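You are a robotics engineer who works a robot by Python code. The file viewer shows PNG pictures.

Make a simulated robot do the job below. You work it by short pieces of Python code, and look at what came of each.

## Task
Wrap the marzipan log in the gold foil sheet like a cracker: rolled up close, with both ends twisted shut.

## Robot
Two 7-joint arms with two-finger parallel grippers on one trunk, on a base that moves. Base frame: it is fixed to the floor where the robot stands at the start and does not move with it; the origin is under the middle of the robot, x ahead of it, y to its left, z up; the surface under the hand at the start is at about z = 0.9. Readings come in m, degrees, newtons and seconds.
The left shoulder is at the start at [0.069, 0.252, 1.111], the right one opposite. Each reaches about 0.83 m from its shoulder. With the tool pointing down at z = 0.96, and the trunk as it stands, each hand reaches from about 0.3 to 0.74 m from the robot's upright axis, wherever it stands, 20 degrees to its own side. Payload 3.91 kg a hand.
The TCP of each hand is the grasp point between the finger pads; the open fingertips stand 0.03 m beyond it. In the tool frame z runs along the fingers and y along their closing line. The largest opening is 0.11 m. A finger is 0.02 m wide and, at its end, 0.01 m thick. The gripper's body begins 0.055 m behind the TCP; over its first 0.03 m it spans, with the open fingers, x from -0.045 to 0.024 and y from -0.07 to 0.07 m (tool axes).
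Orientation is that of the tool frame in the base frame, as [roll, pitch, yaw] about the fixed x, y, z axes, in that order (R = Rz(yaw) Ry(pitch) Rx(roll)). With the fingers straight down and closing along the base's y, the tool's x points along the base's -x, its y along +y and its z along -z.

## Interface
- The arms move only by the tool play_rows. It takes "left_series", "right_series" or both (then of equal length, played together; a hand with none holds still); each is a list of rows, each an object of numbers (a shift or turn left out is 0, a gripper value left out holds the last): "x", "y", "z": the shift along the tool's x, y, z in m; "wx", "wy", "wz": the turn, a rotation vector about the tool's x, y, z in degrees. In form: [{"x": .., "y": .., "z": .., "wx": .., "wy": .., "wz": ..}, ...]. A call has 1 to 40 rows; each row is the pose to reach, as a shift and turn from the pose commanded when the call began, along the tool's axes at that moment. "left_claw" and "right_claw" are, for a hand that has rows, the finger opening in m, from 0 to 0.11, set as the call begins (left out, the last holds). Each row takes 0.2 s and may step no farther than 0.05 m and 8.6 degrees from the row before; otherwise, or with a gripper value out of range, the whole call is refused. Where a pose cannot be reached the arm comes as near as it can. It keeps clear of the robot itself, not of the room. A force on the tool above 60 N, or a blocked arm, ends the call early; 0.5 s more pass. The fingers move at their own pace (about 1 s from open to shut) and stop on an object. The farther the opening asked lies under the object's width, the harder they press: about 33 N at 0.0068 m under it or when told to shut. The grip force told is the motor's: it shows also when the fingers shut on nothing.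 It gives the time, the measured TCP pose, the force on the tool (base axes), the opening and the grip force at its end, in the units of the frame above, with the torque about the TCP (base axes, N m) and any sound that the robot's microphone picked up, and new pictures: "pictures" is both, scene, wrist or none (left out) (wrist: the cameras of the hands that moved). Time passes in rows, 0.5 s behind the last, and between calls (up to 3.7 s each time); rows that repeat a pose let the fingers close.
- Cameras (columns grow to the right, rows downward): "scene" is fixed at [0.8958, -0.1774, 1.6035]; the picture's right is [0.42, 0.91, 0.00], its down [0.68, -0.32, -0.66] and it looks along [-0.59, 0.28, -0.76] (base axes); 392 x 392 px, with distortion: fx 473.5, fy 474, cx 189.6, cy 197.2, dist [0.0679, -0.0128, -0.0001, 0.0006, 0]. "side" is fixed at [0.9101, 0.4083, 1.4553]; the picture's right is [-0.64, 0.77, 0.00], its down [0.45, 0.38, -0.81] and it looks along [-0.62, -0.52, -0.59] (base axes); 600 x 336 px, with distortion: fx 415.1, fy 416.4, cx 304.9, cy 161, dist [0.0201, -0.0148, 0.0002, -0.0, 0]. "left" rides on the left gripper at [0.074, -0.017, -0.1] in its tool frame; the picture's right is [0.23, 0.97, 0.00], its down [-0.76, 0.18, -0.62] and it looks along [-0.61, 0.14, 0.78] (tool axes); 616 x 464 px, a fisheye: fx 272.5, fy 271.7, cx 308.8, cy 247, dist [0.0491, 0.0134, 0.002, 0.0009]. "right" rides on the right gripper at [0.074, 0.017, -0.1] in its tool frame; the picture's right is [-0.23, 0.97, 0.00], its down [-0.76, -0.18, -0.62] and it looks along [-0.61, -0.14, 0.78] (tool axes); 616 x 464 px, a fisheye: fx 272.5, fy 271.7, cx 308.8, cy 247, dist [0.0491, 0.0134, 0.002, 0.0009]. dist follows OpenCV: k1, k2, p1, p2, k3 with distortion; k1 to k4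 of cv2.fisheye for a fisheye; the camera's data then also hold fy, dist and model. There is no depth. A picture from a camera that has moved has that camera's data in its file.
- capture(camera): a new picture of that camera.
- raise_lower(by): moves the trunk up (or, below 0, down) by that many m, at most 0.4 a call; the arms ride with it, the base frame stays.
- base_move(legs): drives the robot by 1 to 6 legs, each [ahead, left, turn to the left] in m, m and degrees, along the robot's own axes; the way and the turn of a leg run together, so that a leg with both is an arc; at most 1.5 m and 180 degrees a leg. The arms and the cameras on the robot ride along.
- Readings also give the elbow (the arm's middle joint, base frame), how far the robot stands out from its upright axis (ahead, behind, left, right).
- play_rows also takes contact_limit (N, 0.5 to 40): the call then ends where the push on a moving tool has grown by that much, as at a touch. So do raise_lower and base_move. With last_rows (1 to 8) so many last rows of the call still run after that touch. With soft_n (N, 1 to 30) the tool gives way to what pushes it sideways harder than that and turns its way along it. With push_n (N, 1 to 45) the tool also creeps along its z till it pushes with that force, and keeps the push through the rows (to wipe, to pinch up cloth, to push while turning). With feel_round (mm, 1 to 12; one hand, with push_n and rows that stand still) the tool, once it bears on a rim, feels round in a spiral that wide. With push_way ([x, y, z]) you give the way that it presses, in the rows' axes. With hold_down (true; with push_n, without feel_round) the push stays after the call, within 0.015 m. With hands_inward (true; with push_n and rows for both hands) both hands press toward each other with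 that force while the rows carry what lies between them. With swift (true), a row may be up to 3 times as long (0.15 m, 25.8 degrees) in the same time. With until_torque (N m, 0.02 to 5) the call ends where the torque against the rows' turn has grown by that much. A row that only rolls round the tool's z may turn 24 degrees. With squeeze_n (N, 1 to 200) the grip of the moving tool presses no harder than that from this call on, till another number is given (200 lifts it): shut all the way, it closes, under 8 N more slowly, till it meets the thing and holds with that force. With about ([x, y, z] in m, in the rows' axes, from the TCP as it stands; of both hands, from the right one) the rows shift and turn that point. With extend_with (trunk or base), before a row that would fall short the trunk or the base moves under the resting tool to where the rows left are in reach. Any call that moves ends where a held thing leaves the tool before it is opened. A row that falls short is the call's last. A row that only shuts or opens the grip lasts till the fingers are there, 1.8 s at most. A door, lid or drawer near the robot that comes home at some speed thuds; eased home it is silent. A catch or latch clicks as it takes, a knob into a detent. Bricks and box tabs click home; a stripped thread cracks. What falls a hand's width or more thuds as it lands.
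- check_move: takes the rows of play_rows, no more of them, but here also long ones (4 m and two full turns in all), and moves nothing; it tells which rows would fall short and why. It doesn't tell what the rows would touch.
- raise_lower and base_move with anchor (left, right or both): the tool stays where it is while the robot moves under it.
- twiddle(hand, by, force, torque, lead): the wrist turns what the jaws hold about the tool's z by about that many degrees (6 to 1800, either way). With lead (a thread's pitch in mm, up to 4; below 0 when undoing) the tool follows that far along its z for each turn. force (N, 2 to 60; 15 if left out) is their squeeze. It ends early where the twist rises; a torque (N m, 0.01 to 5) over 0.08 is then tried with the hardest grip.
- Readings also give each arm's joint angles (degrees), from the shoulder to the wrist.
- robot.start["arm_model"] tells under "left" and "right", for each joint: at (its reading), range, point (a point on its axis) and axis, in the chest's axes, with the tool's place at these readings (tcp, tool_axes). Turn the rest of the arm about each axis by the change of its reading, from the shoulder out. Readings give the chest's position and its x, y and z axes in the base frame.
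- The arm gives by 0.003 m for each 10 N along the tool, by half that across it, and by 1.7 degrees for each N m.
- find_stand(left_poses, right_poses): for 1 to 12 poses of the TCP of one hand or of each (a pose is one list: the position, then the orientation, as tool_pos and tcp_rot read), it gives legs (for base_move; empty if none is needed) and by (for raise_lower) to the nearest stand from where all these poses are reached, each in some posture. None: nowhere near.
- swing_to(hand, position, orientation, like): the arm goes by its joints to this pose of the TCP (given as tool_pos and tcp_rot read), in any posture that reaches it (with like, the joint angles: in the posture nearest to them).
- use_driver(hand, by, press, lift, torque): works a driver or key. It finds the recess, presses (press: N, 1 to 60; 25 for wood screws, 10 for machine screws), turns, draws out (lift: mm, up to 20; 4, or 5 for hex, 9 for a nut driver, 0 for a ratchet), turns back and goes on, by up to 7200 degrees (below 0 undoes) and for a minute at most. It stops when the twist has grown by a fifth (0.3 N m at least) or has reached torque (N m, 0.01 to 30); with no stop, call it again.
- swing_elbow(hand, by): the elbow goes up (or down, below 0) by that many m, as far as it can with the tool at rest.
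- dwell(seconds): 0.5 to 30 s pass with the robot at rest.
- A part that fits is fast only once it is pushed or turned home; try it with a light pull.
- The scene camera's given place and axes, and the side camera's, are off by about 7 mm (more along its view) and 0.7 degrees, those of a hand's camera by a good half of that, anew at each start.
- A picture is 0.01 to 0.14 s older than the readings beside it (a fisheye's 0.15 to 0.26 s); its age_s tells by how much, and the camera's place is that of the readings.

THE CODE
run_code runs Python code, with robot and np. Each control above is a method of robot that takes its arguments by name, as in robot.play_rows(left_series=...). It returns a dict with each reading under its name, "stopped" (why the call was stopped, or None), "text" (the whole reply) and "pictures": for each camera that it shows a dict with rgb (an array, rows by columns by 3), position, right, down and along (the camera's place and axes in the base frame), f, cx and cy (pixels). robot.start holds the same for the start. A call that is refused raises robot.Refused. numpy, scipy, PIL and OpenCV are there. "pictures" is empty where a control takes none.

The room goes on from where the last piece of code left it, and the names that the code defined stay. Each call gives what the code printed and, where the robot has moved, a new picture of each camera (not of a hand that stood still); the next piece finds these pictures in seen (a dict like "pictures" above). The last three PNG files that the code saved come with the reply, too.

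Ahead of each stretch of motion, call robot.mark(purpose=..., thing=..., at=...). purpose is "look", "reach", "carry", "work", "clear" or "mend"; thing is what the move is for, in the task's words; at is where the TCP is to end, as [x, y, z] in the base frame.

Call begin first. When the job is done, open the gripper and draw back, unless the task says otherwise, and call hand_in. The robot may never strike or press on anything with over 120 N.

Request:
begin()

```text
The code runs in /workdir/runs/start0.
time_s: 0.0
left_tool_pos: [0.4008, 0.1626, 1.1986]
left_tcp_rot: [-179.9, -0.1, -179.8]
left_contact_force: [0.6, -0.9, 0.1]
left_moment: [0.02, -0.02, -0.02]
left_finger_gap: 0.1103
left_gripper_force: 0.0
left_joint angles: [144.9, 35.9, -71.6, 103.9, -58.7, 115.2, -101.2]
left_elbow: [0.3225, 0.4266, 1.2443]
right_tool_pos: [0.3934, -0.1767, 1.1532]
right_tcp_rot: [-180.0, 0.0, 179.9]
right_contact_force: [0.3, 0.1, 0.2]
right_moment: [0.03, 0.0, -0.02]
right_finger_gap: 0.1098
right_gripper_force: 0.1
right_joint angles: [135.5, 39.5, -66.4, 112.3, -63.0, 115.2, -98.3]
right_elbow: [0.3264, -0.4431, 1.2002]
trunk travel left (down, up): [-0.375, 0.139]
robot x, y, heading: [-0.0004, -0.0009, 0.0]
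stands out: [0.446, 0.3, 0.496, 0.516]
chest position: [0.0512, 0.0004, 1.1192]
chest axes: [[0.8749, 0.0, -0.4843], [0.0, 1.0, 0.0], [0.4843, 0.0, 0.8749]]
at 0 s; pictures: scene, right, left, side
```

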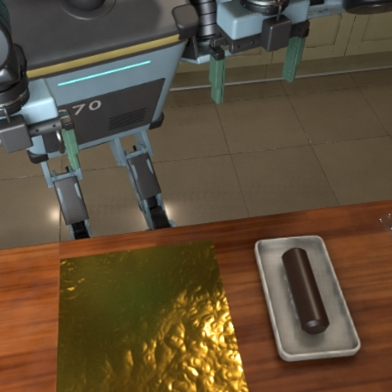

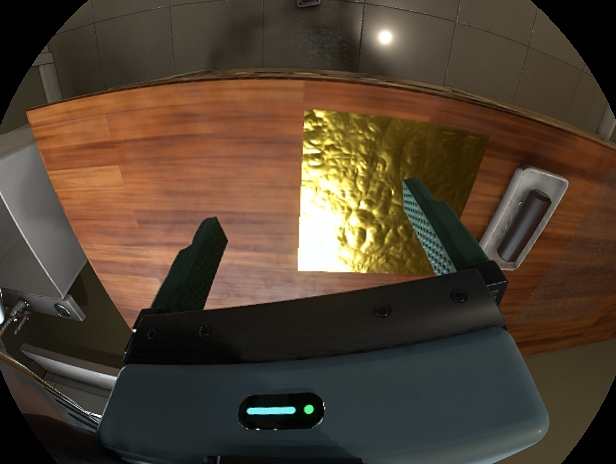

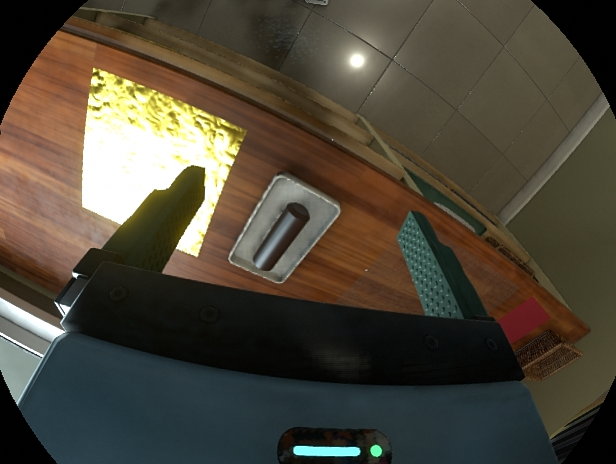

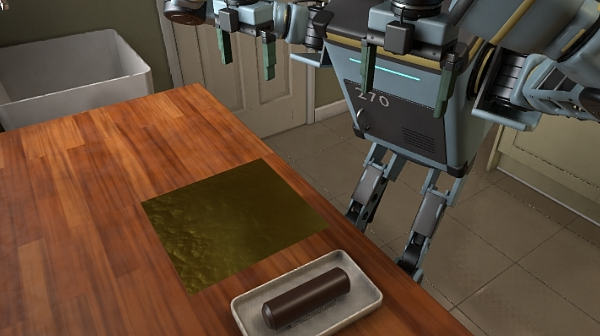

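```python
import os
print(os.getcwd(), os.listdir('.'))
print(robot.start.keys())
for k,v in robot.start['pictures'].items():
    print(k, {kk:(vv if kk!='rgb' else vv.shape) for kk,vv in v.items()})
print(robot.start['arm_model'])
print([m for m in dir(robot) if not m.startswith('_')])
from PIL import Image
P=robot.start['pictures']
Image.fromarray(P['scene']['rgb']).resize((1176,1176),Image.LANCZOS).save('scene0.png')
Image.fromarray(P['side']['rgb']).resize((1800,1008),Image.LANCZOS).save('side0.png')
```

```text
/workdir/runs/start0 ['now.json', '.link', '.new', '.mark', '.shown', 'printed.txt', 'pics']
dict_keys(['stopped', 'text', 'time_s', 'left_tool_pos', 'left_tcp_rot', 'left_contact_force', 'left_moment', 'left_finger_gap', 'left_gripper_force', 'left_joint angles', 'left_elbow', 'right_tool_pos', 'right_tcp_rot', 'right_contact_force', 'right_moment', 'right_finger_gap', 'right_gripper_force', 'right_joint angles', 'right_elbow', 'trunk travel left (down, up)', 'robot x, y, heading', 'stands out', 'chest position', 'chest axes', 'pictures', 'arm_model'])
scene {'position': array([ 0.8958, -0.1774,  1.6035]), 'right': array([0.4237, 0.9058, 0.    ]), 'down': array([ 0.684 , -0.3199, -0.6556]), 'along': array([-0.5938,  0.2777, -0.7551]), 'f': 473.5, 'cx': 189.6, 'cy': 197.2, 'fy': 474.0, 'dist': array([ 0.0679, -0.0128, -0.0001,  0.0006,  0.    ]), 'model': 'radial', 'age_s': 0.058, 'rgb': (392, 392, 3)}
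right {'position': array([ 0.3202, -0.1597,  1.2524]), 'right': array([ 0.2299,  0.9732, -0.0018]), 'down': array([ 0.7609, -0.1786,  0.6239]), 'along': array([ 0.6068, -0.1449, -0.7815]), 'f': 272.5, 'cx': 308.8, 'cy': 247.0, 'fy': 271.7, 'dist': array([0.0491, 0.0134, 0.002 , 0.0009]), 'model': 'fisheye', 'age_s': 0.229, 'rgb': (464, 616, 3)}
left {'position': array([0.3266, 0.145 , 1.3002]), 'right': array([-0.2266,  0.974 ,  0.    ]), 'down': array([0.7617, 0.1772, 0.6232]), 'along': array([ 0.607 ,  0.1413, -0.782 ]), 'f': 272.5, 'cx': 308.8, 'cy': 247.0, 'fy': 271.7, 'dist': array([0.0491, 0.0134, 0.002 , 0.0009]), 'model': 'fisheye', 'age_s': 0.223, 'rgb': (464, 616, 3)}
side {'position': array([0.9101, 0.4083, 1.4553]), 'right': array([-0.6381,  0.7699,  0.    ]), 'down': array([ 0.4529,  0.3754, -0.8087]), 'along': array([-0.6227, -0.516 , -0.5882]), 'f': 415.1, 'cx': 304.9, 'cy': 161.0, 'fy': 416.4, 'dist': array([ 0.0201, -0.0148,  0.0002, -0.    ,  0.    ]), 'model': 'radial', 'age_s': 0.089, 'rgb': (336, 600, 3)}
{'left': {'at': [144.86, 35.88, -71.63, 103.93, -58.69, 115.16, -101.17], 'range': [[-66.0, 170.0], [-23.0, 147.0], [-147.0, 147.0], [2.0, 144.0], [-164.0, 164.0], [-115.0, 115.0], [-172.0, 172.0]], 'point': [[0.02, 0.182, 0.0], [0.02, 0.252, 0.0], [0.0666, 0.3105, 0.0662], [0.1771, 0.424, 0.2396], [0.186, 0.3482, 0.3085], [0.1753, 0.1629, 0.4042], [0.2019, 0.1628, 0.3561]], 'axis': [[0.0, -1.0, 0.0], [-0.8177, 0.0, 0.5756], [-0.4664, -0.586, -0.6626], [0.8824, -0.2553, -0.3953], [0.0517, 0.8875, -0.458], [0.8582, 0.1951, 0.4748], [-0.4842, 0.0006, 0.8749]], 'slides': [False, False, False, False, False, False, False], 'tcp': [0.2673, 0.1627, 0.2379], 'tool_axes': [[-0.8749, -0.0015, -0.4842], [-0.001, 1.0, -0.0013], [0.4842, -0.0006, -0.8749]]}, 'right':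 {'at': [135.51, 39.54, -66.4, 112.29, -62.97, 115.16, -98.28], 'range': [[-66.0, 170.0], [-23.0, 147.0], [-147.0, 147.0], [2.0, 144.0], [-164.0, 164.0], [-115.0, 115.0], [-172.0, 172.0]], 'point': [[0.02, -0.182, 0.0], [0.02, -0.252, 0.0], [0.074, -0.3156, 0.0549], [0.2036, -0.4427, 0.204], [0.211, -0.3643, 0.27], [0.192, -0.1772, 0.3611], [0.2187, -0.1772, 0.313]], 'axis': [[0.0, -1.0, 0.0], [0.7133, 0.0, -0.7008], [0.5405, -0.6366, 0.5501], [-0.8323, -0.3087, 0.4605], [-0.0909, 0.8954, 0.4359], [-0.8654, 0.1455, -0.4795], [0.4847, 0.0002, -0.8747]], 'slides': [False, False, False, False, False, False, False], 'tcp': [0.2841, -0.1772, 0.1949], 'tool_axes': [[-0.8747, 0.0015, -0.4847], [0.0012, 1.0, 0.0009], [0.4847, 0.0002, -0.8747]]}}
['Refused', 'start']
at 0 s; pictures: scene0.png, side0.png
```

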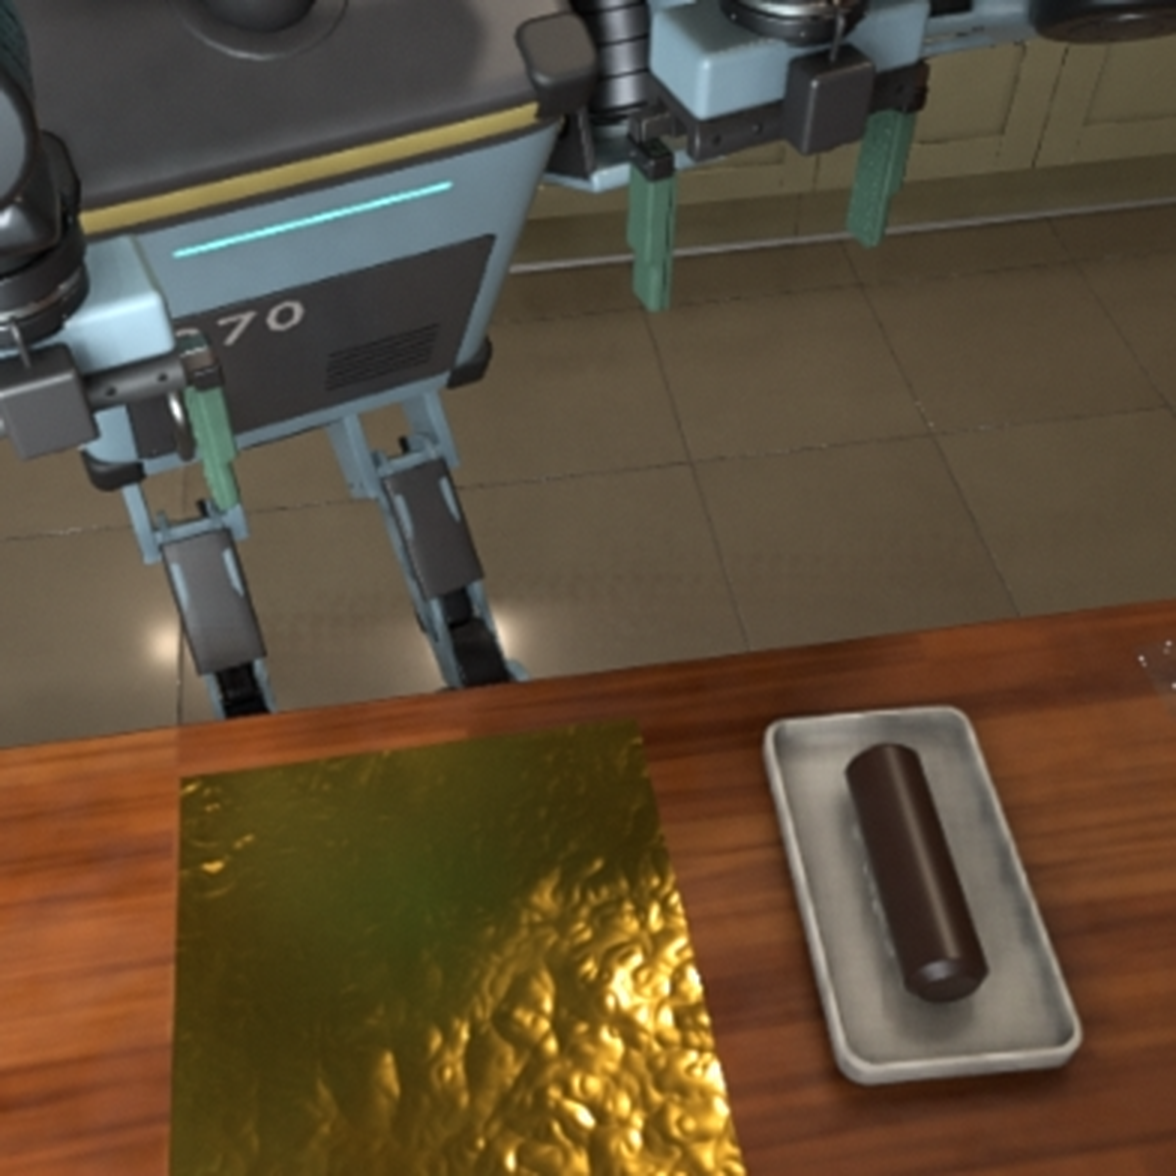

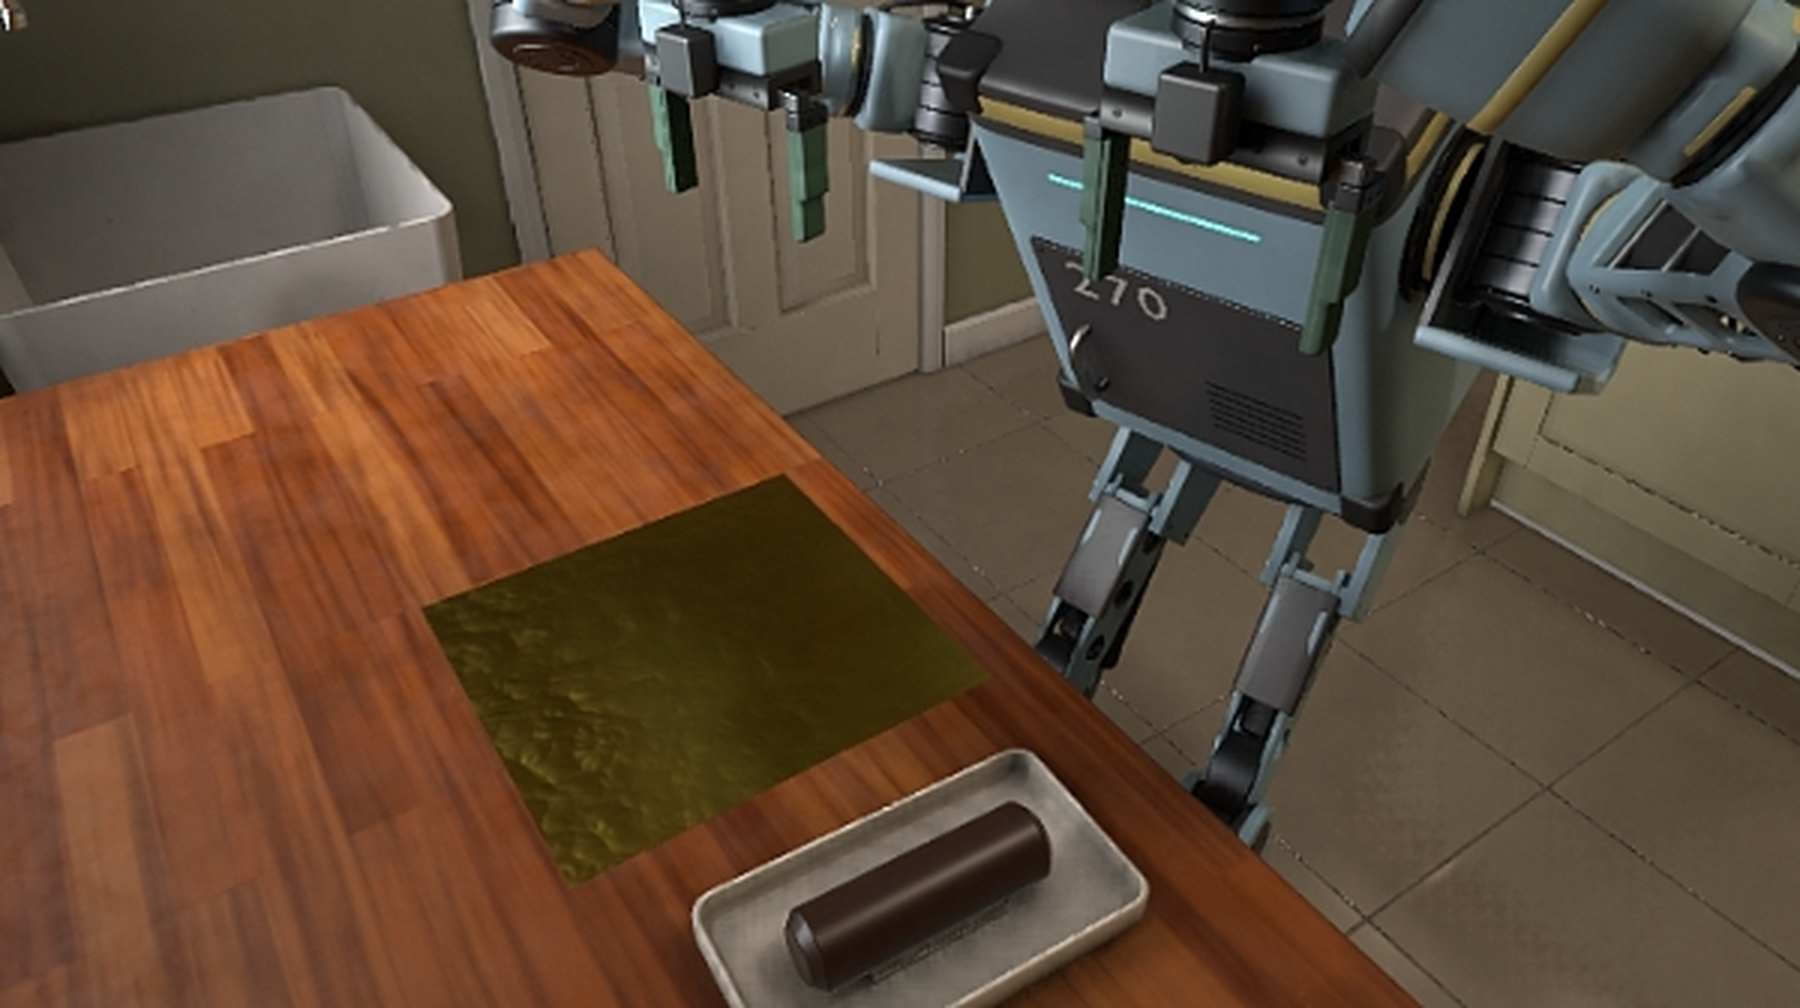

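```python
import cv2
from scipy.spatial.transform import Rotation as Rot
from PIL import Image, ImageDraw
def Kmat(c): return np.array([[c['f'],0,c['cx']],[0,c['fy'],c['cy']],[0,0,1.]])
def Rc(c): return np.array([c['right'],c['down'],c['along']]).T
def ray(c,uv):
    p=np.array([[uv]],float)
    if c['model']=='fisheye':
        x=(uv[0]-c['cx'])/c['f']; y=(uv[1]-c['cy'])/c['fy']; td=np.hypot(x,y); k=c['dist']; t=td
        for _ in range(30):
            t=t-(t*(1+k[0]*t**2+k[1]*t**4+k[2]*t**6+k[3]*t**8)-td)/(1+3*k[0]*t**2+5*k[1]*t**4+7*k[2]*t**6+9*k[3]*t**8)
        d=np.array([np.sin(t)*x/max(td,1e-9),np.sin(t)*y/max(td,1e-9),np.cos(t)])
    else:
        q=cv2.undistortPoints(p,Kmat(c),np.array(c['dist'],float))[0,0]; d=np.array([q[0],q[1],1.])
    d=Rc(c)@d
    return d/np.linalg.norm(d)
def proj(c,X):
    X=np.atleast_2d(np.array(X,float)); Y=(X-c['position'])@Rc(c)
    k=c['dist']
    if c['model']=='fisheye':
        r=np.hypot(Y[:,0],Y[:,1]); t=np.arctan2(r,Y[:,2]); td=t*(1+k[0]*t**2+k[1]*t**4+k[2]*t**6+k[3]*t**8)
        s=td/np.maximum(r,1e-9)
        return np.c_[c['cx']+c['f']*s*Y[:,0],c['cy']+c['fy']*s*Y[:,1]]
    q,_=cv2.projectPoints(Y,np.zeros(3),np.zeros(3),Kmat(c),np.array(k,float))
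    return q[:,0,:]
def onz(c,uv,z):
    d=ray(c,uv); return c['position']+d*(z-c['position'][2])/d[2]
def tri(obs):
    A=np.zeros((3,3)); b=np.zeros(3)
    for c,uv in obs:
        d=ray(c,uv); M=np.eye(3)-np.outer(d,d); A+=M; b+=M@c['position']
    X=np.linalg.solve(A,b)
    return X,[np.round(proj(c,X)[0]-uv,1) for c,uv in obs]
def crop(c,box,s,name,pts=None,gamma=None):
    a=c['rgb']
    if gamma: a=(255*(a/255.)**gamma).astype(np.uint8)
    im=Image.fromarray(a).crop(box); im=im.resize((im.width*s,im.height*s),Image.BICUBIC)
    if pts is not None:
        d=ImageDraw.Draw(im)
        for u,v in proj(c,pts):
            x=(u+.5-box[0])*s; y=(v+.5-box[1])*s; d.ellipse([x-2,y-2,x+2,y+2],outline=(0,255,255))
    im.save(name)
np.set_printoptions(precision=4,suppress=True,linewidth=150)
crop(P['right'],(270,70,600,300),4,'r0.png')
crop(P['left'],(60,40,380,300),4,'l0.png')
def s3(u,v): return (u/3-.5,v/3-.5)
print(tri([(P['scene'],s3(181,776)),(P['side'],s3(785,473)),(P['right'],(304,109.5)),(P['left'],(93,68))]))
print(tri([(P['scene'],s3(638,720)),(P['side'],s3(990,680)),(P['right'],(489,137)),(P['left'],(247,130))]))
print(tri([(P['side'],s3(421,608)),(P['right'],(298,270)),(P['left'],(82,207))]))
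print(tri([(P['side'],s3(571,889)),(P['left'],(197,256))]))
```

```text
(array([ 0.3725, -0.1809,  0.8967]), [array([ 2.8, -0.7]), array([-3.8, -1.7]), array([-1.6, -5.2]), array([2.6, 1.2])])
(array([0.4494, 0.0789, 0.8935]), [array([0.8, 0.2]), array([-3.3, -0.6]), array([ 1.5, -6.1]), array([0.4, 3.1])])
(array([ 0.6385, -0.2542,  0.8992]), [array([-2.2, -2.3]), array([ 0.6, -1.2]), array([ 1.9, -0.5])])
(array([0.7126, 0.0039, 0.8962]), [array([-1.7, -1.4]), array([ 1.6, -0.6])])
at 0 s; pictures: r0.png, l0.png
```

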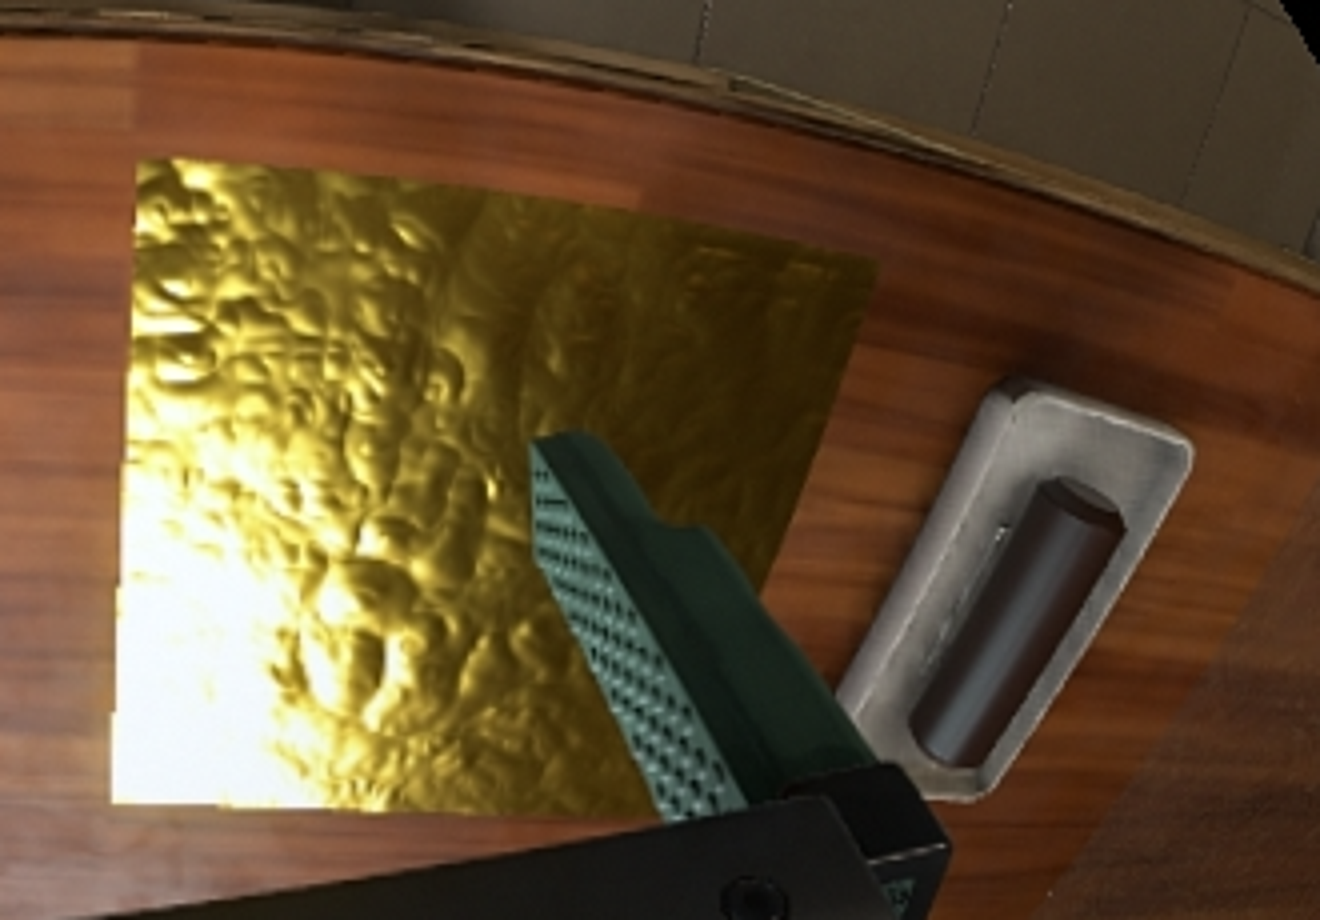

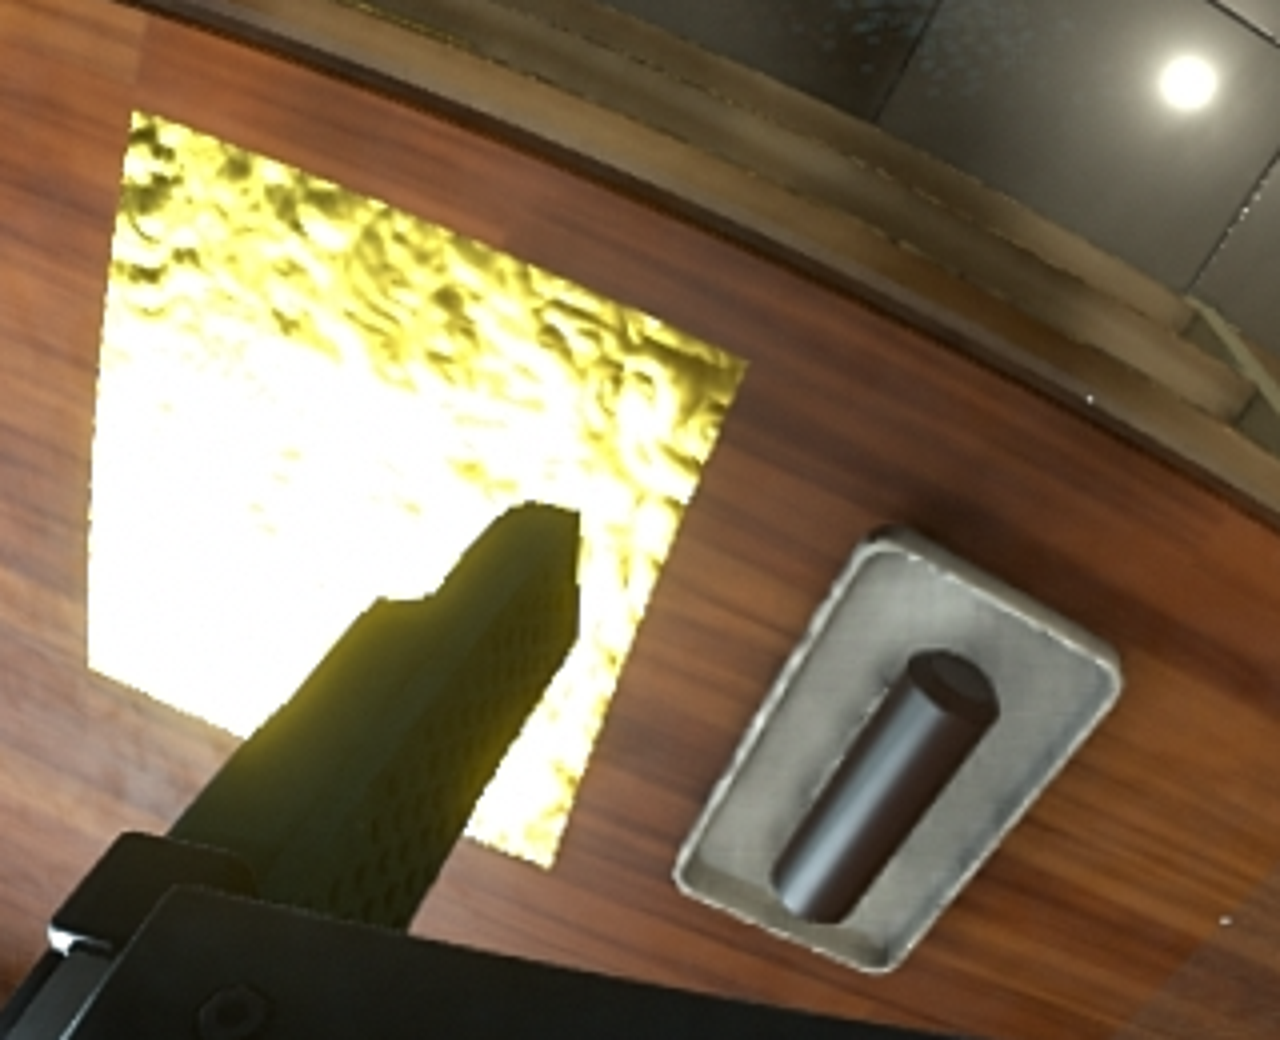

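```python
def grid(c,box,s,gamma=None,step=10):
    a=c['rgb']
    if gamma: a=(255*(a/255.)**gamma).astype(np.uint8)
    im=Image.fromarray(a).crop(box); im=im.resize((im.width*s,im.height*s),Image.BICUBIC); d=ImageDraw.Draw(im)
    for u in range((box[0]//step+1)*step,box[2],step):
        x=(u+.5-box[0])*s; d.line([x,0,x,8],fill=(0,255,255)); d.text((x+2,8),str(u),fill=(0,255,255))
    for v in range((box[1]//step+1)*step,box[3],step):
        y=(v+.5-box[1])*s; d.line([0,y,8,y],fill=(0,255,255)); d.text((10,y-5),str(v),fill=(0,255,255))
    return im
def sheet(ims,name):
    W=sum(i.width for i in ims); H=max(i.height for i in ims); o=Image.new('RGB',(W,H)); x=0
    for i in ims: o.paste(i,(x,0)); x+=i.width
    o.save(name)
sheet([grid(P['scene'],(245,225,370,370),6,.7),grid(P['side'],(220,240,390,336),6,.7)],'a.png')
sheet([grid(P['left'],(220,165,350,290),6,.7),grid(P['right'],(470,155,580,280),6,.7)],'b.png')
sheet([grid(P['scene'],(200,30,310,115),6,.7),grid(P['scene'],(50,110,100,180),6,.7),grid(P['side'],(210,20,290,90),5,.7),grid(P['side'],(350,60,460,125),5,.7)],'c.png')
```

```text
at 0 s; pictures: a.png, b.png, c.png
```

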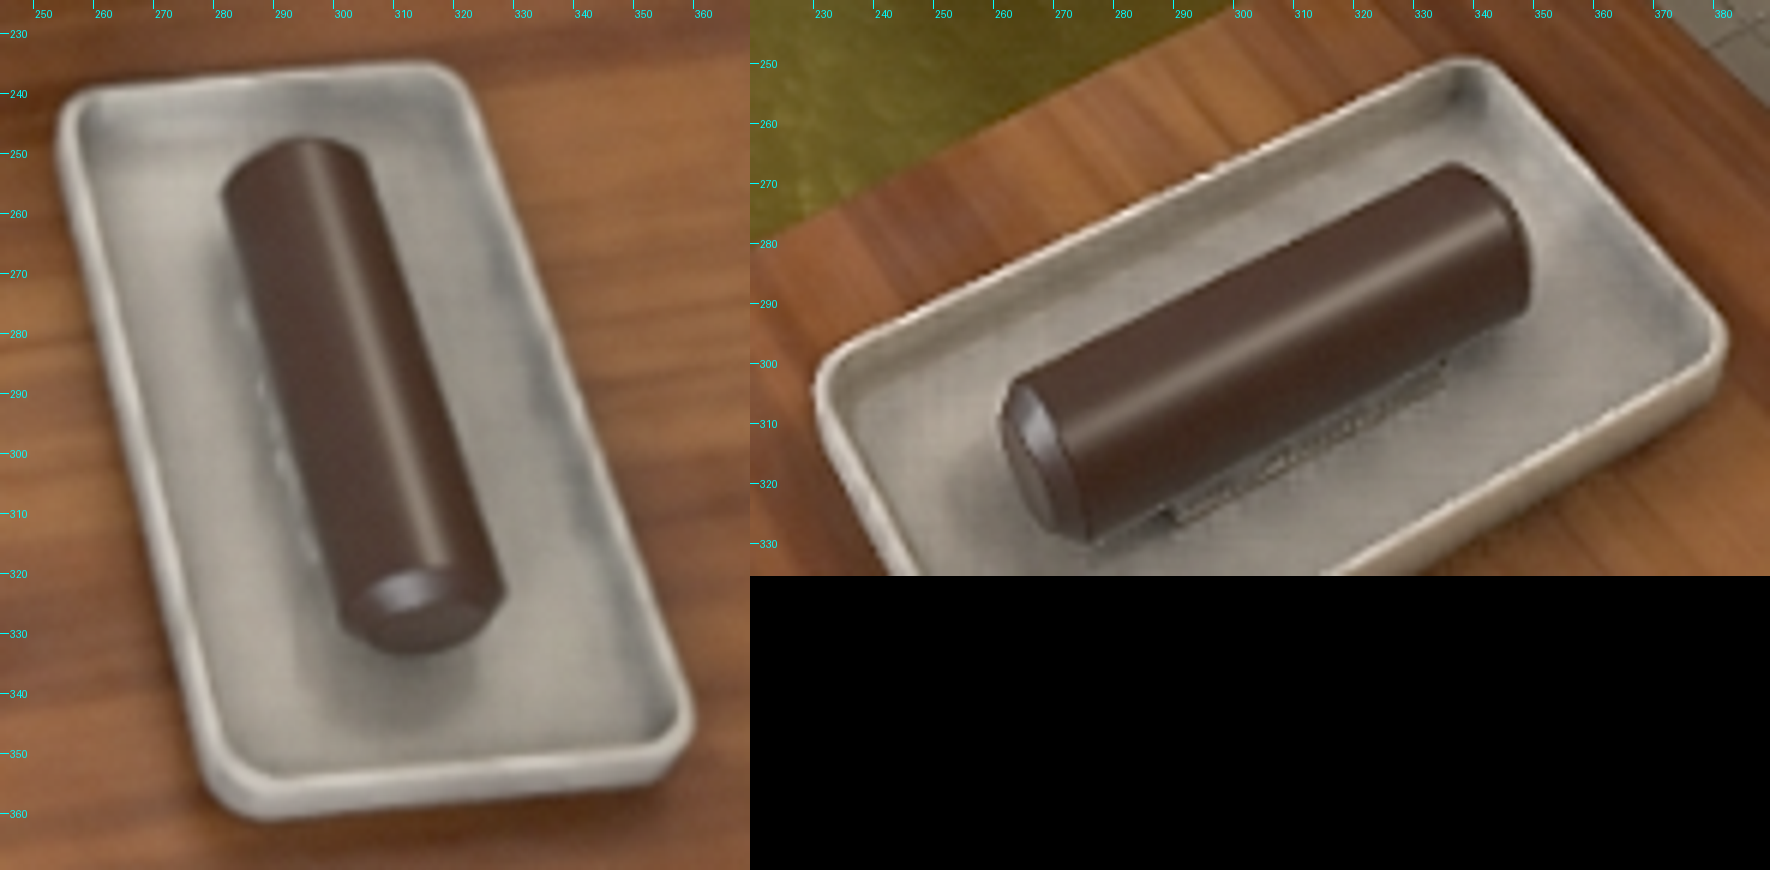

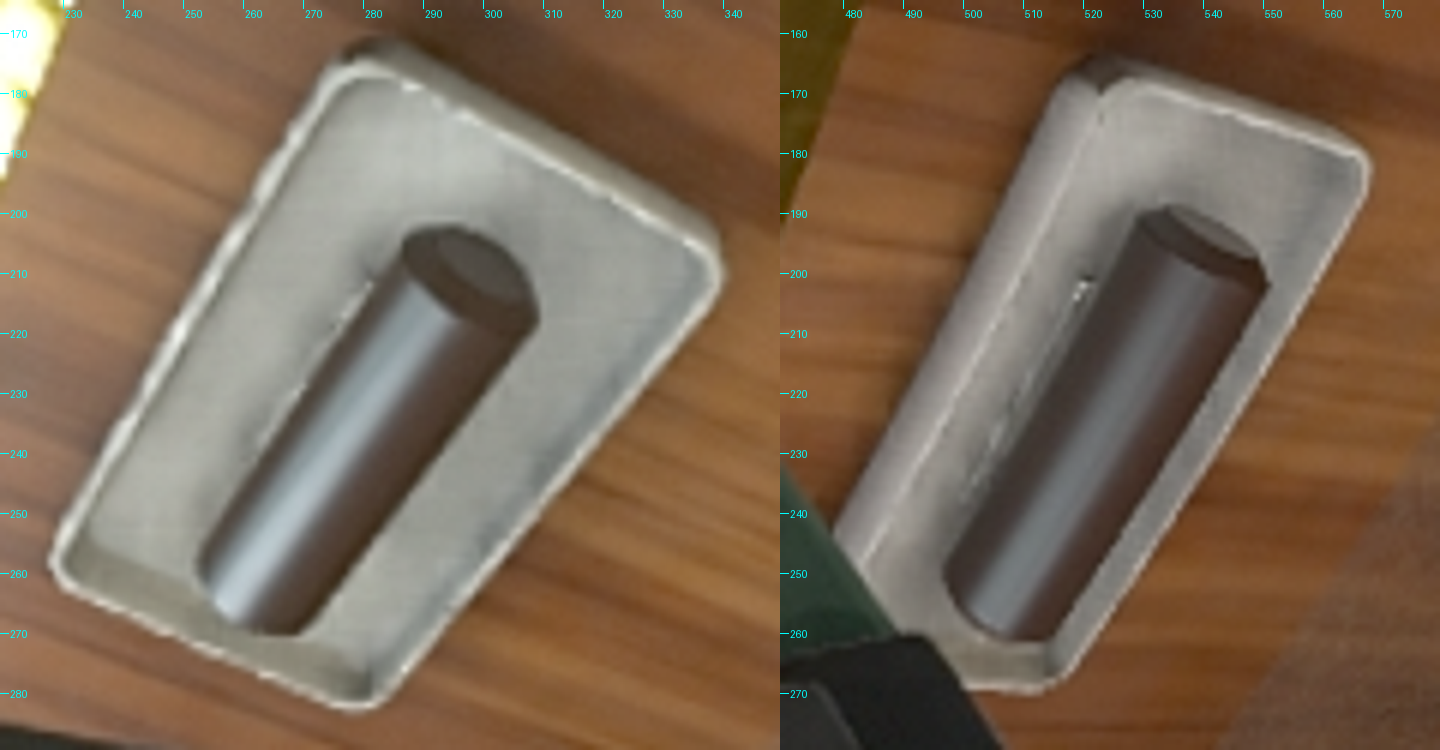

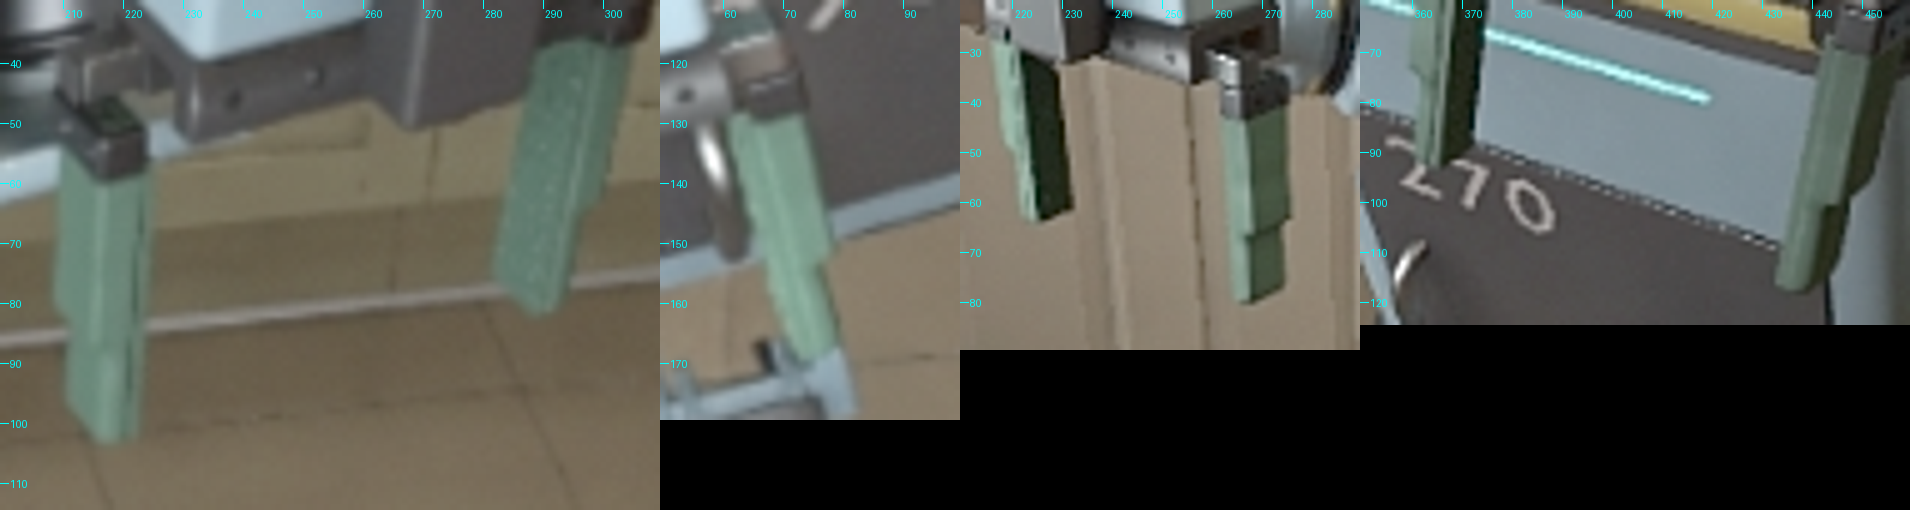

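```python
from scipy.optimize import least_squares
S=robot.start
def Rrpy(r): return Rot.from_euler('xyz',r,degrees=True).as_matrix()
def pose(S,h): return np.array(S[h+'_tool_pos'],float),Rrpy(S[h+'_tcp_rot'])
def tp(S,h,p):
    t,R=pose(S,h); return t+R@np.array(p)
def adj(c,d):
    c=dict(c); R=Rc(c); c['position']=c['position']+R@d[:3]; R2=R@Rot.from_rotvec(d[3:]).as_matrix()
    c['right'],c['down'],c['along']=R2[:,0],R2[:,1],R2[:,2]; return c
names=['scene','side','left','right']
known=[('scene',tp(S,'left',(-.01,-.06,.03)),(218.5,103)),('scene',tp(S,'left',(-.01,.06,.03)),(290.5,81.7)),('scene',tp(S,'right',(-.01,.06,.03)),(75.5,169.5)),
('side',tp(S,'right',(-.01,-.06,.03)),(224,63.3)),('side',tp(S,'right',(-.01,.06,.03)),(266.3,80)),('side',tp(S,'left',(-.01,-.06,.03)),(363.5,92.3)),('side',tp(S,'left',(-.01,.06,.03)),(435.5,117.5)),
('right',tp(S,'right',(.01,.055,.03)),(270+529/4-.5,70+438/4-.5)),('right',tp(S,'right',(-.01,.055,.03)),(270+536/4-.5,70+558/4-.5)),
('left',tp(S,'left',(.01,-.055,.03)),(60+581/4-.5,40+512/4-.5)),('left',tp(S,'left',(-.01,-.055,.03)),(60+579/4-.5,40+632/4-.5))]
def r4(u,v): return (270+u/4-.5,70+v/4-.5)
def l4(u,v): return (60+u/4-.5,40+v/4-.5)
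cobs=[(0,'scene',s3(181,776)),(0,'side',s3(785,473)),(0,'right',r4(137,158)),(0,'left',l4(133,110)),
(1,'scene',s3(638,720)),(1,'side',s3(990,680)),(1,'right',r4(880,262)),(1,'left',l4(749,362)),
(3,'side',s3(421,608)),(3,'right',r4(112,802)),(3,'left',l4(88,668)),(2,'side',s3(571,889)),(2,'left',l4(553,868))]
# log silhouette points (side lines) and outline points at the ends
def a1(u,v): return (245+u/6-.5,225+v/6-.5)
def a2(u,v): return (220+(u-750)/6-.5,240+v/6-.5)
def b1(u,v): return (220+u/6-.5,165+v/6-.5)
def b2(u,v): return (470+(u-780)/6-.5,155+v/6-.5)
sil=[('scene',a1(222,195)),('scene',a1(338,615)),('scene',a1(369,165)),('scene',a1(508,590)),('side',a2(1015,378)),('side',a2(1440,165)),('side',a2(1090,541)),('side',a2(1523,313)),
('left',b1(402,244)),('left',b1(200,556)),('left',b1(538,322)),('left',b1(300,632)),('right',b2(1140,213)),('right',b2(945,566)),('right',b2(1270,285)),('right',b2(1050,636))]
ends=[(1,'scene',a1(417,622)),(1,'side',a2(1030,470)),(0,'left',b1(478,265)),(0,'right',b2(1211,232))]
def model(p):
    cams={n:adj(P[n],p[6*i:6*i+6]) for i,n in enumerate(names)}
    cx,cy,z,th,a,b=p[24:30]; u=np.array([np.cos(th),np.sin(th),0]); v=np.array([-np.sin(th),np.cos(th),0]); c=np.array([cx,cy,z])
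    cor=[c-a/2*u-b/2*v,c-a/2*u+b/2*v,c+a/2*u+b/2*v,c+a/2*u-b/2*v]
    lc=p[30:33]; la=np.array([np.cos(p[33]),np.sin(p[33]),0]); return cams,cor,lc,la,p[34],p[35]
def res(p):
    cams,cor,lc,la,L,r=model(p); o=[]
    for i,n in enumerate(names):
        k=1 if i<2 else .55
        o+=list(p[6*i:6*i+3]/(np.array([.004,.004,.008])*k))+list(p[6*i+3:6*i+6]/(np.radians(.5)*k))
    for n,X,uv in known: o+=list((proj(cams[n],X)[0]-uv)/(1. if n in('scene','side') else 2.))
    for i,n,uv in cobs: o+=list((proj(cams[n],cor[i])[0]-uv)/.5)
    for n,uv in sil:
        d=ray(cams[n],uv); m=np.cross(d,la); m/=np.linalg.norm(m); o.append((abs((lc-cams[n]['position'])@m)-r)/.0008)
    for i,n,uv in ends: o+=list((proj(cams[n],lc+la*L*(i-.5))[0]-uv)/1.)
    return np.array(o)
p0=np.r_[np.zeros(24),.543,-.088,.897,-.28,.275,.27,.58,.17,.925,-.28,.15,.02]
f=least_squares(res,p0); p=f.x; print(f.cost,len(f.fun)); print(p[:24].reshape(4,6)); print('foil',p[24:30],np.degrees(p[27])); print('log',p[30:],np.degrees(p[33])); print(np.round(f.fun[24:],1))
cov=np.linalg.inv(f.jac.T@f.jac); print(np.sqrt(np.diag(cov))[24:])
CAL={n:p[6*i:6*i+6].copy() for i,n in enumerate(names)}
```

```text
21.92202709433754 96
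[[ 0.004  -0.0006  0.01    0.0007  0.001   0.0011]
 [-0.0037 -0.0008 -0.006   0.0035 -0.0033 -0.0039]
 [ 0.0015  0.0015  0.0068 -0.0051 -0.0021  0.0034]
 [ 0.0003 -0.0015 -0.008  -0.001   0.0033 -0.0013]]
foil [ 0.5459 -0.0872  0.898  -0.2815  0.279   0.2705] -16.126505587925998
log [ 0.6144  0.1606  0.9251 -0.3389  0.1366  0.0206] -19.41950680957128
[ 1.2  0.3 -0.  -0.   0.4 -1.1 -0.2 -0.3 -0.4 -0.7 -0.9  0.3 -0.6  0.1 -0.  -0.3 -0.2 -0.1  0.5 -0.9  0.4  0.7  0.2  1.3 -0.5  0.5  0.3  0.2 -0.
  0.4 -0.4 -1.2  1.5 -0.2  0.3 -0.6 -0.1  0.8  0.3 -0.6 -0.4  0.3  0.3 -0.6 -0.4  0.5 -1.3 -0.6 -0.1 -0.1  0.3  1.  -0.3  1.2  0.4  0.4  0.  -1.2
  0.2 -1.7  0.1 -0.2  0.8 -0.9  1.5 -0.2  0.1 -0.3  0.7  0.1  0.   0.4]
[0.001  0.001  0.0014 0.0028 0.0013 0.0011 0.0013 0.001  0.0015 0.0043 0.0019 0.0002]
at 0 s; pictures: none, as the robot has not moved
```

```python
AM=S['arm_model']
CH=(np.array(S['chest position']),np.array(S['chest axes']).T)
def fk(h,q,ch=None,full=False):
    ch=ch or CH; m=AM[h]; R=np.eye(3); t=np.zeros(3); pts=[]; axs=[]
    for i in range(7):
        a=np.array(m['axis'][i]); a=a/np.linalg.norm(a); pt=np.array(m['point'][i])
        pts.append(ch[0]+ch[1]@(R@pt+t)); axs.append(ch[1]@R@a)
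        Ri=Rot.from_rotvec(a*np.radians(q[i]-m['at'][i])).as_matrix()
        t=t+R@(pt-Ri@pt); R=R@Ri
    X=ch[0]+ch[1]@(R@np.array(m['tcp'])+t); Rt=ch[1]@R@np.array(m['tool_axes']).T
    return (X,Rt,np.array(pts),np.array(axs)) if full else (X,Rt)
print(fk('left',AM['left']['at']),fk('right',AM['right']['at']))
def ik(h,X,R,q0,ch=None,it=60,center=0.03):
    rg=np.array(AM[h]['range']); q=np.array(q0,float); mid=rg.mean(1); half=(rg[:,1]-rg[:,0])/2
    for k in range(it):
        x,r,pts,axs=fk(h,q,ch,True)
        e=np.r_[X-x,.2*Rot.from_matrix(R@r.T).as_rotvec()]
        J=np.vstack([np.cross(axs,x-pts).T,.2*axs.T])
        s=(q-mid)/half
        W=np.ones(7)
        for _ in range(3):
            Jw=J*W; Ji=Jw.T@np.linalg.inv(Jw@Jw.T+1e-5*np.eye(6)); g=-center*s**5*(k<it-10)*5
            dq=W*(Ji@e+(np.eye(7)-Ji@Jw)@g); dq=dq*min(1,.3/max(abs(dq).max(),1e-9))
            qn=q+np.degrees(dq); bad=(qn<rg[:,0])|(qn>rg[:,1])
            if not (bad&(W>0)).any(): break
            W[bad]=0
        q=np.clip(qn,rg[:,0],rg[:,1])
    x,r=fk(h,q,ch); return q,np.linalg.norm(X-x),np.degrees(np.linalg.norm(Rot.from_matrix(R@r.T).as_rotvec()))
th=p[27]; U=np.array([np.cos(th),np.sin(th),0]); V=np.array([-np.sin(th),np.cos(th),0]); Z=np.array([0,0,1.])
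F0=np.array([p[24],p[25],0]); ZT=0.898
def W(u,v,z): return F0+u*U+v*V+np.array([0,0,ZT+z])
def toT(X): X=np.array(X); return np.stack([(X-F0)@U,(X-F0)@V,X[...,2]-ZT],-1)
def rot(a,deg): return Rot.from_rotvec(np.array(a)*np.radians(deg)).as_matrix()
def frame(x,z): x=np.array(x,float); z=np.array(z,float); return np.array([x,np.cross(z,x),z]).T
for h,sg in (('left',1),('right',-1)):
  for cam in (1,-1):
    print(h,'camera','out' if cam==1 else 'in')
    q=np.array(AM[h]['at'])
    R0=frame(V*sg*cam,-Z)
    if h=='left' and cam==1: q[6]=120
    if h=='right' and cam==1: q[6]=-30
    for u,t in ((-.125,0),(-.03,-33),(-.03,33),(.12,-33),(.12,33)):
        R=rot(V,t)@R0; X=W(u,sg*.06,.02)-R[:,2]*.026
        q,e,a=ik(h,X,R,q); print(u,t,np.round(q),round(e,4),round(a,1),fk(h,q,full=True)[2][3])
```

```text
(array([0.4003, 0.1631, 1.1979]), array([[-0.9999, -0.0015, -0.0001],
       [-0.0015,  1.    , -0.0006],
       [ 0.0001, -0.0007, -0.9999]])) (array([ 0.3941, -0.1768,  1.1521]), array([[-1.    ,  0.0015,  0.0004],
       [ 0.0015,  1.    ,  0.0002],
       [-0.0004,  0.0002, -1.    ]]))
left camera out
-0.125 0 [ 132.   14. -101.  102.  -79.   80.  160.] 0.0 0.0 [0.3909 0.3061 1.18  ]
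-0.03 -33 [ 105.   15.  -76.  108. -132.   92.  159.] 0.0 0.0 [0.3888 0.3116 1.0342]
-0.03 33 [ 123.  -19. -121.   19.  -44.  111.  112.] 0.0073 4.8 [0.3756 0.1204 1.1176]
0.12 -33 [ 119.    2.  -92.   65. -115.   67.  144.] 0.0 0.0 [0.4023 0.2321 1.109 ]
0.12 33 [ 115.  -21.  -44.   14. -130.  105.  107.] 0.0873 23.4 [0.3728 0.1139 1.1106]
left camera in
-0.125 0 [128.  15. -96. 102. -82.  85. -20.] 0.0 0.0 [0.3943 0.3091 1.159 ]
-0.03 -33 [ 125.   16.  -98.  108. -120.   75.   -9.] 0.0 0.0 [0.3954 0.3168 1.1373]
-0.03 33 [ 123.  -20. -118.   18.  -49.  113.  -68.] 0.0061 2.8 [0.3736 0.1157 1.1161]
0.12 -33 [ 122.    1.  -97.   65. -111.   64.  -35.] 0.0 0.0 [0.4018 0.2308 1.1245]
0.12 33 [ 115.  -20.  -47.   15. -127.  105.  -72.] 0.0874 23.4 [0.3739 0.1163 1.1086]
right camera out
-0.125 0 [ 124.   34.  -91.  121.  -85.   89. -168.] 0.0 0.0 [ 0.3592 -0.4147  1.1359]
-0.03 -33 [ 138.   30. -112.  125. -115.   82. -156.] 0.0 0.0 [ 0.3575 -0.3947  1.1981]
-0.03 33 [ 100.   28.  -61.   89.  -77.  111. -171.] 0.0431 18.1 [ 0.3639 -0.3842  1.0261]
0.12 -33 [ 155.   13. -147.   97.  -96.   43. -171.] 0.0021 1.4 [ 0.3473 -0.3108  1.2844]
0.12 33 [ 111.   29.  -72.   71.  -77.  102. -171.] 0.0915 39.1 [ 0.3711 -0.3894  1.0743]
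right camera in
-0.125 0 [127.  34. -95. 121. -84.  87.  12.] 0.0 0.0 [ 0.358  -0.4142  1.1492]
-0.03 -33 [ 130.   32. -104.  125. -118.   89.   20.] 0.0 0.0 [ 0.3612 -0.4057  1.1585]
-0.03 33 [ 124.   26. -101.   73.  -53.   98.  -27.] 0.0 0.0 [ 0.3807 -0.3691  1.1331]
0.12 -33 [ 124.   32.  -99.   96. -119.   79.   -6.] 0.0 0.0 [ 0.3655 -0.4036  1.1322]
0.12 33 [ 121.    4. -108.   17.  -57.  109.  -59.] 0.0277 6.9 [ 0.4029 -0.249   1.1147]
at 0 s; pictures: none, as the robot has not moved
```

```python
from scipy.spatial.transform import Slerp
from scipy.interpolate import PchipInterpolator
ST={'r':S}; CMD={h:pose(S,h) for h in('left','right')}
def rows_of(h,poses,base=None):
    t,R=base or CMD[h]; o=[]
    for X,Q in poses:
        d=R.T@(X-t); w=np.degrees(Rot.from_matrix(R.T@Q).as_rotvec())
        o.append(dict(x=float(d[0]),y=float(d[1]),z=float(d[2]),wx=float(w[0]),wy=float(w[1]),wz=float(w[2])))
    return o
def path(keys,n,ts=None,ease=True):
    k=len(keys); ts=np.array(ts if ts is not None else np.linspace(0,1,k),float)
    s=np.arange(1,n+1)/n
    if ease: s=.35*s+.65*(3*s**2-2*s**3)
    s=np.clip(s,0,1)
    X=PchipInterpolator(ts,np.array([a for a,b in keys]))(s); Rr=Slerp(ts,Rot.from_matrix([b for a,b in keys]))(s).as_matrix()
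    return list(zip(X,Rr))
def steps(h,ps):
    q=[CMD[h]]+list(ps)
    return max(np.linalg.norm(a[0]-b[0]) for a,b in zip(q,q[1:])),max(np.degrees(Rot.from_matrix(a[1].T@b[1]).magnitude()) for a,b in zip(q,q[1:]))
def show(r):
    print('t',r['time_s'],'stopped',r['stopped'])
    for h in('left','right'):
        if h+'_tool_pos' in r:
            t,R=pose(r,h); print(h,'tcp',t,'tipT',toT(t+.03*R[:,2]),'rpy',r[h+'_tcp_rot'],'F',r[h+'_contact_force'],'M',r[h+'_moment'],'gap',r[h+'_finger_gap'],r[h+'_gripper_force'],'q',r[h+'_joint angles'])
def play(L=None,R=None,lc=None,rc=None,quiet=False,resync=False,**kw):
    a=dict(kw)
    if L is not None: a['left_series']=rows_of('left',L)
    if R is not None: a['right_series']=rows_of('right',R)
    if lc is not None: a['left_claw']=float(lc)
    if rc is not None: a['right_claw']=float(rc)
    r=robot.play_rows(**a); ST['r']=r
    for h,ps in(('left',L),('right',R)):
        if ps is not None:
            CMD[h]=pose(r,h) if (r['stopped'] or resync) else ps[-1]
    if not quiet: show(r)
    return r
def chk(L=None,R=None):
    a={}
    if L is not None: a['left_series']=rows_of('left',L)
    if R is not None: a['right_series']=rows_of('right',R)
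    r=robot.check_move(**a); print(r['text']); return r
def cam(n,pics=None):
    return adj((pics or seen)[n],CAL[n])
# hand poses about the log: sg=+1 left, -1 right; beta outward lean; theta lean along the roll
def RH(sg,beta,theta): return rot(V,theta)@rot(U,-sg*beta)@frame(-sg*V,-Z)
for h,sg in(('left',1),('right',-1)):
    q=np.array(AM[h]['at'])
    for u,t in((-.075,0),(-.045,33),(-.045,40),(-.075,40),(-.075,-30)):
        R=RH(sg,30,t); X=W(u,sg*.048,.022)-R[:,2]*.03
        q,e,a=ik(h,X,R,q); print(h,u,t,np.round(q),round(e,4),round(a,1),toT(X),R[:,2])
def HP(sg,u,v,z,beta,theta):
    R=RH(sg,beta,theta); return (W(u,sg*v,z)-.03*R[:,2],R)
for beta in(20,25,30):
    print(beta); chk([HP(1,-.075,.15,.1,beta,0),HP(1,-.075,.048,.005,beta,0)],[HP(-1,-.075,.15,.1,beta,0),HP(-1,-.075,.048,.005,beta,0)])
```

```text
left -0.075 0 [115.  24. -84.  94. -75.  70. -39.] 0.0 0.0 [-0.075  0.063  0.048] [-0.1389 -0.4803 -0.866 ]
left -0.045 33 [118.   2. -94.  46. -47.  98. -52.] 0.0 0.0 [-0.0308  0.063   0.0438] [-0.592  -0.3493 -0.7263]
left -0.045 40 [116.  -4. -96.  31. -43. 107. -55.] 0.0 0.0 [-0.0283  0.063   0.0419] [-0.6736 -0.3257 -0.6634]
left -0.075 40 [117.   5. -96.  51. -41.  99. -47.] 0.0 0.0 [-0.0583  0.063   0.0419] [-0.6736 -0.3257 -0.6634]
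left -0.075 -30 [ 112.   34.  -86.  117. -110.   53.  -27.] 0.0 0.0 [-0.088   0.063   0.0445] [ 0.2771 -0.6006 -0.75  ]
right -0.075 0 [109.  52. -78. 122. -91.  67.  -4.] 0.0 0.0 [-0.075 -0.063  0.048] [ 0.1389  0.4803 -0.866 ]
right -0.045 33 [109.  43. -80.  91. -56.  79. -21.] 0.0 0.0 [-0.0308 -0.063   0.0438] [-0.3142  0.6113 -0.7263]
right -0.045 40 [109.  42. -82.  86. -50.  82. -22.] 0.0 0.0 [-0.0283 -0.063   0.0419] [-0.3959  0.6349 -0.6634]
right -0.075 40 [107.  44. -81.  94. -51.  78. -18.] 0.0 0.0 [-0.0583 -0.063   0.0419] [-0.3959  0.6349 -0.6634]
right -0.075 -30 [ 106.   52.  -82.  140. -131.   71.    9.] 0.0 0.0 [-0.088  -0.063   0.0445] [ 0.5549  0.3601 -0.75  ]
20
every row is in reach
25
every row is in reach
30
every row is in reach
at 0 s; pictures: scene, side
```

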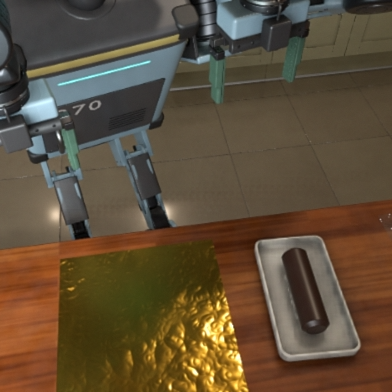

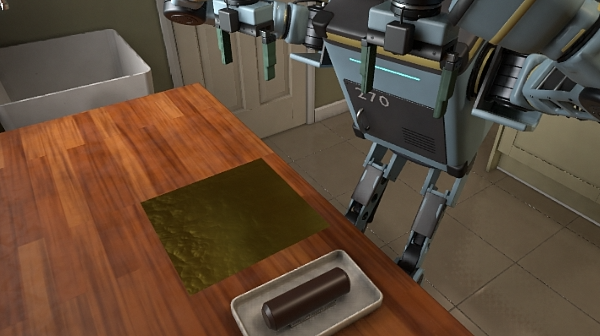

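```python
for beta,v in((0,.048),(10,.048),(15,.048),(0,.07),(0,.09),(0,.11),(20,.03),(30,.02)):
    print(beta,v); chk([HP(1,-.075,.15,.1,beta,0),HP(1,-.075,v,.005,beta,0)],[HP(-1,-.075,.15,.1,beta,0),HP(-1,-.075,v,.005,beta,0)])
```

```text
0 0.048
every row is in reach
10 0.048
every row is in reach
15 0.048
every row is in reach
0 0.07
every row is in reach
0 0.09
every row is in reach
0 0.11
every row is in reach
20 0.03
every row is in reach
30 0.02
every row is in reach
at 0 s; pictures: scene, side
```

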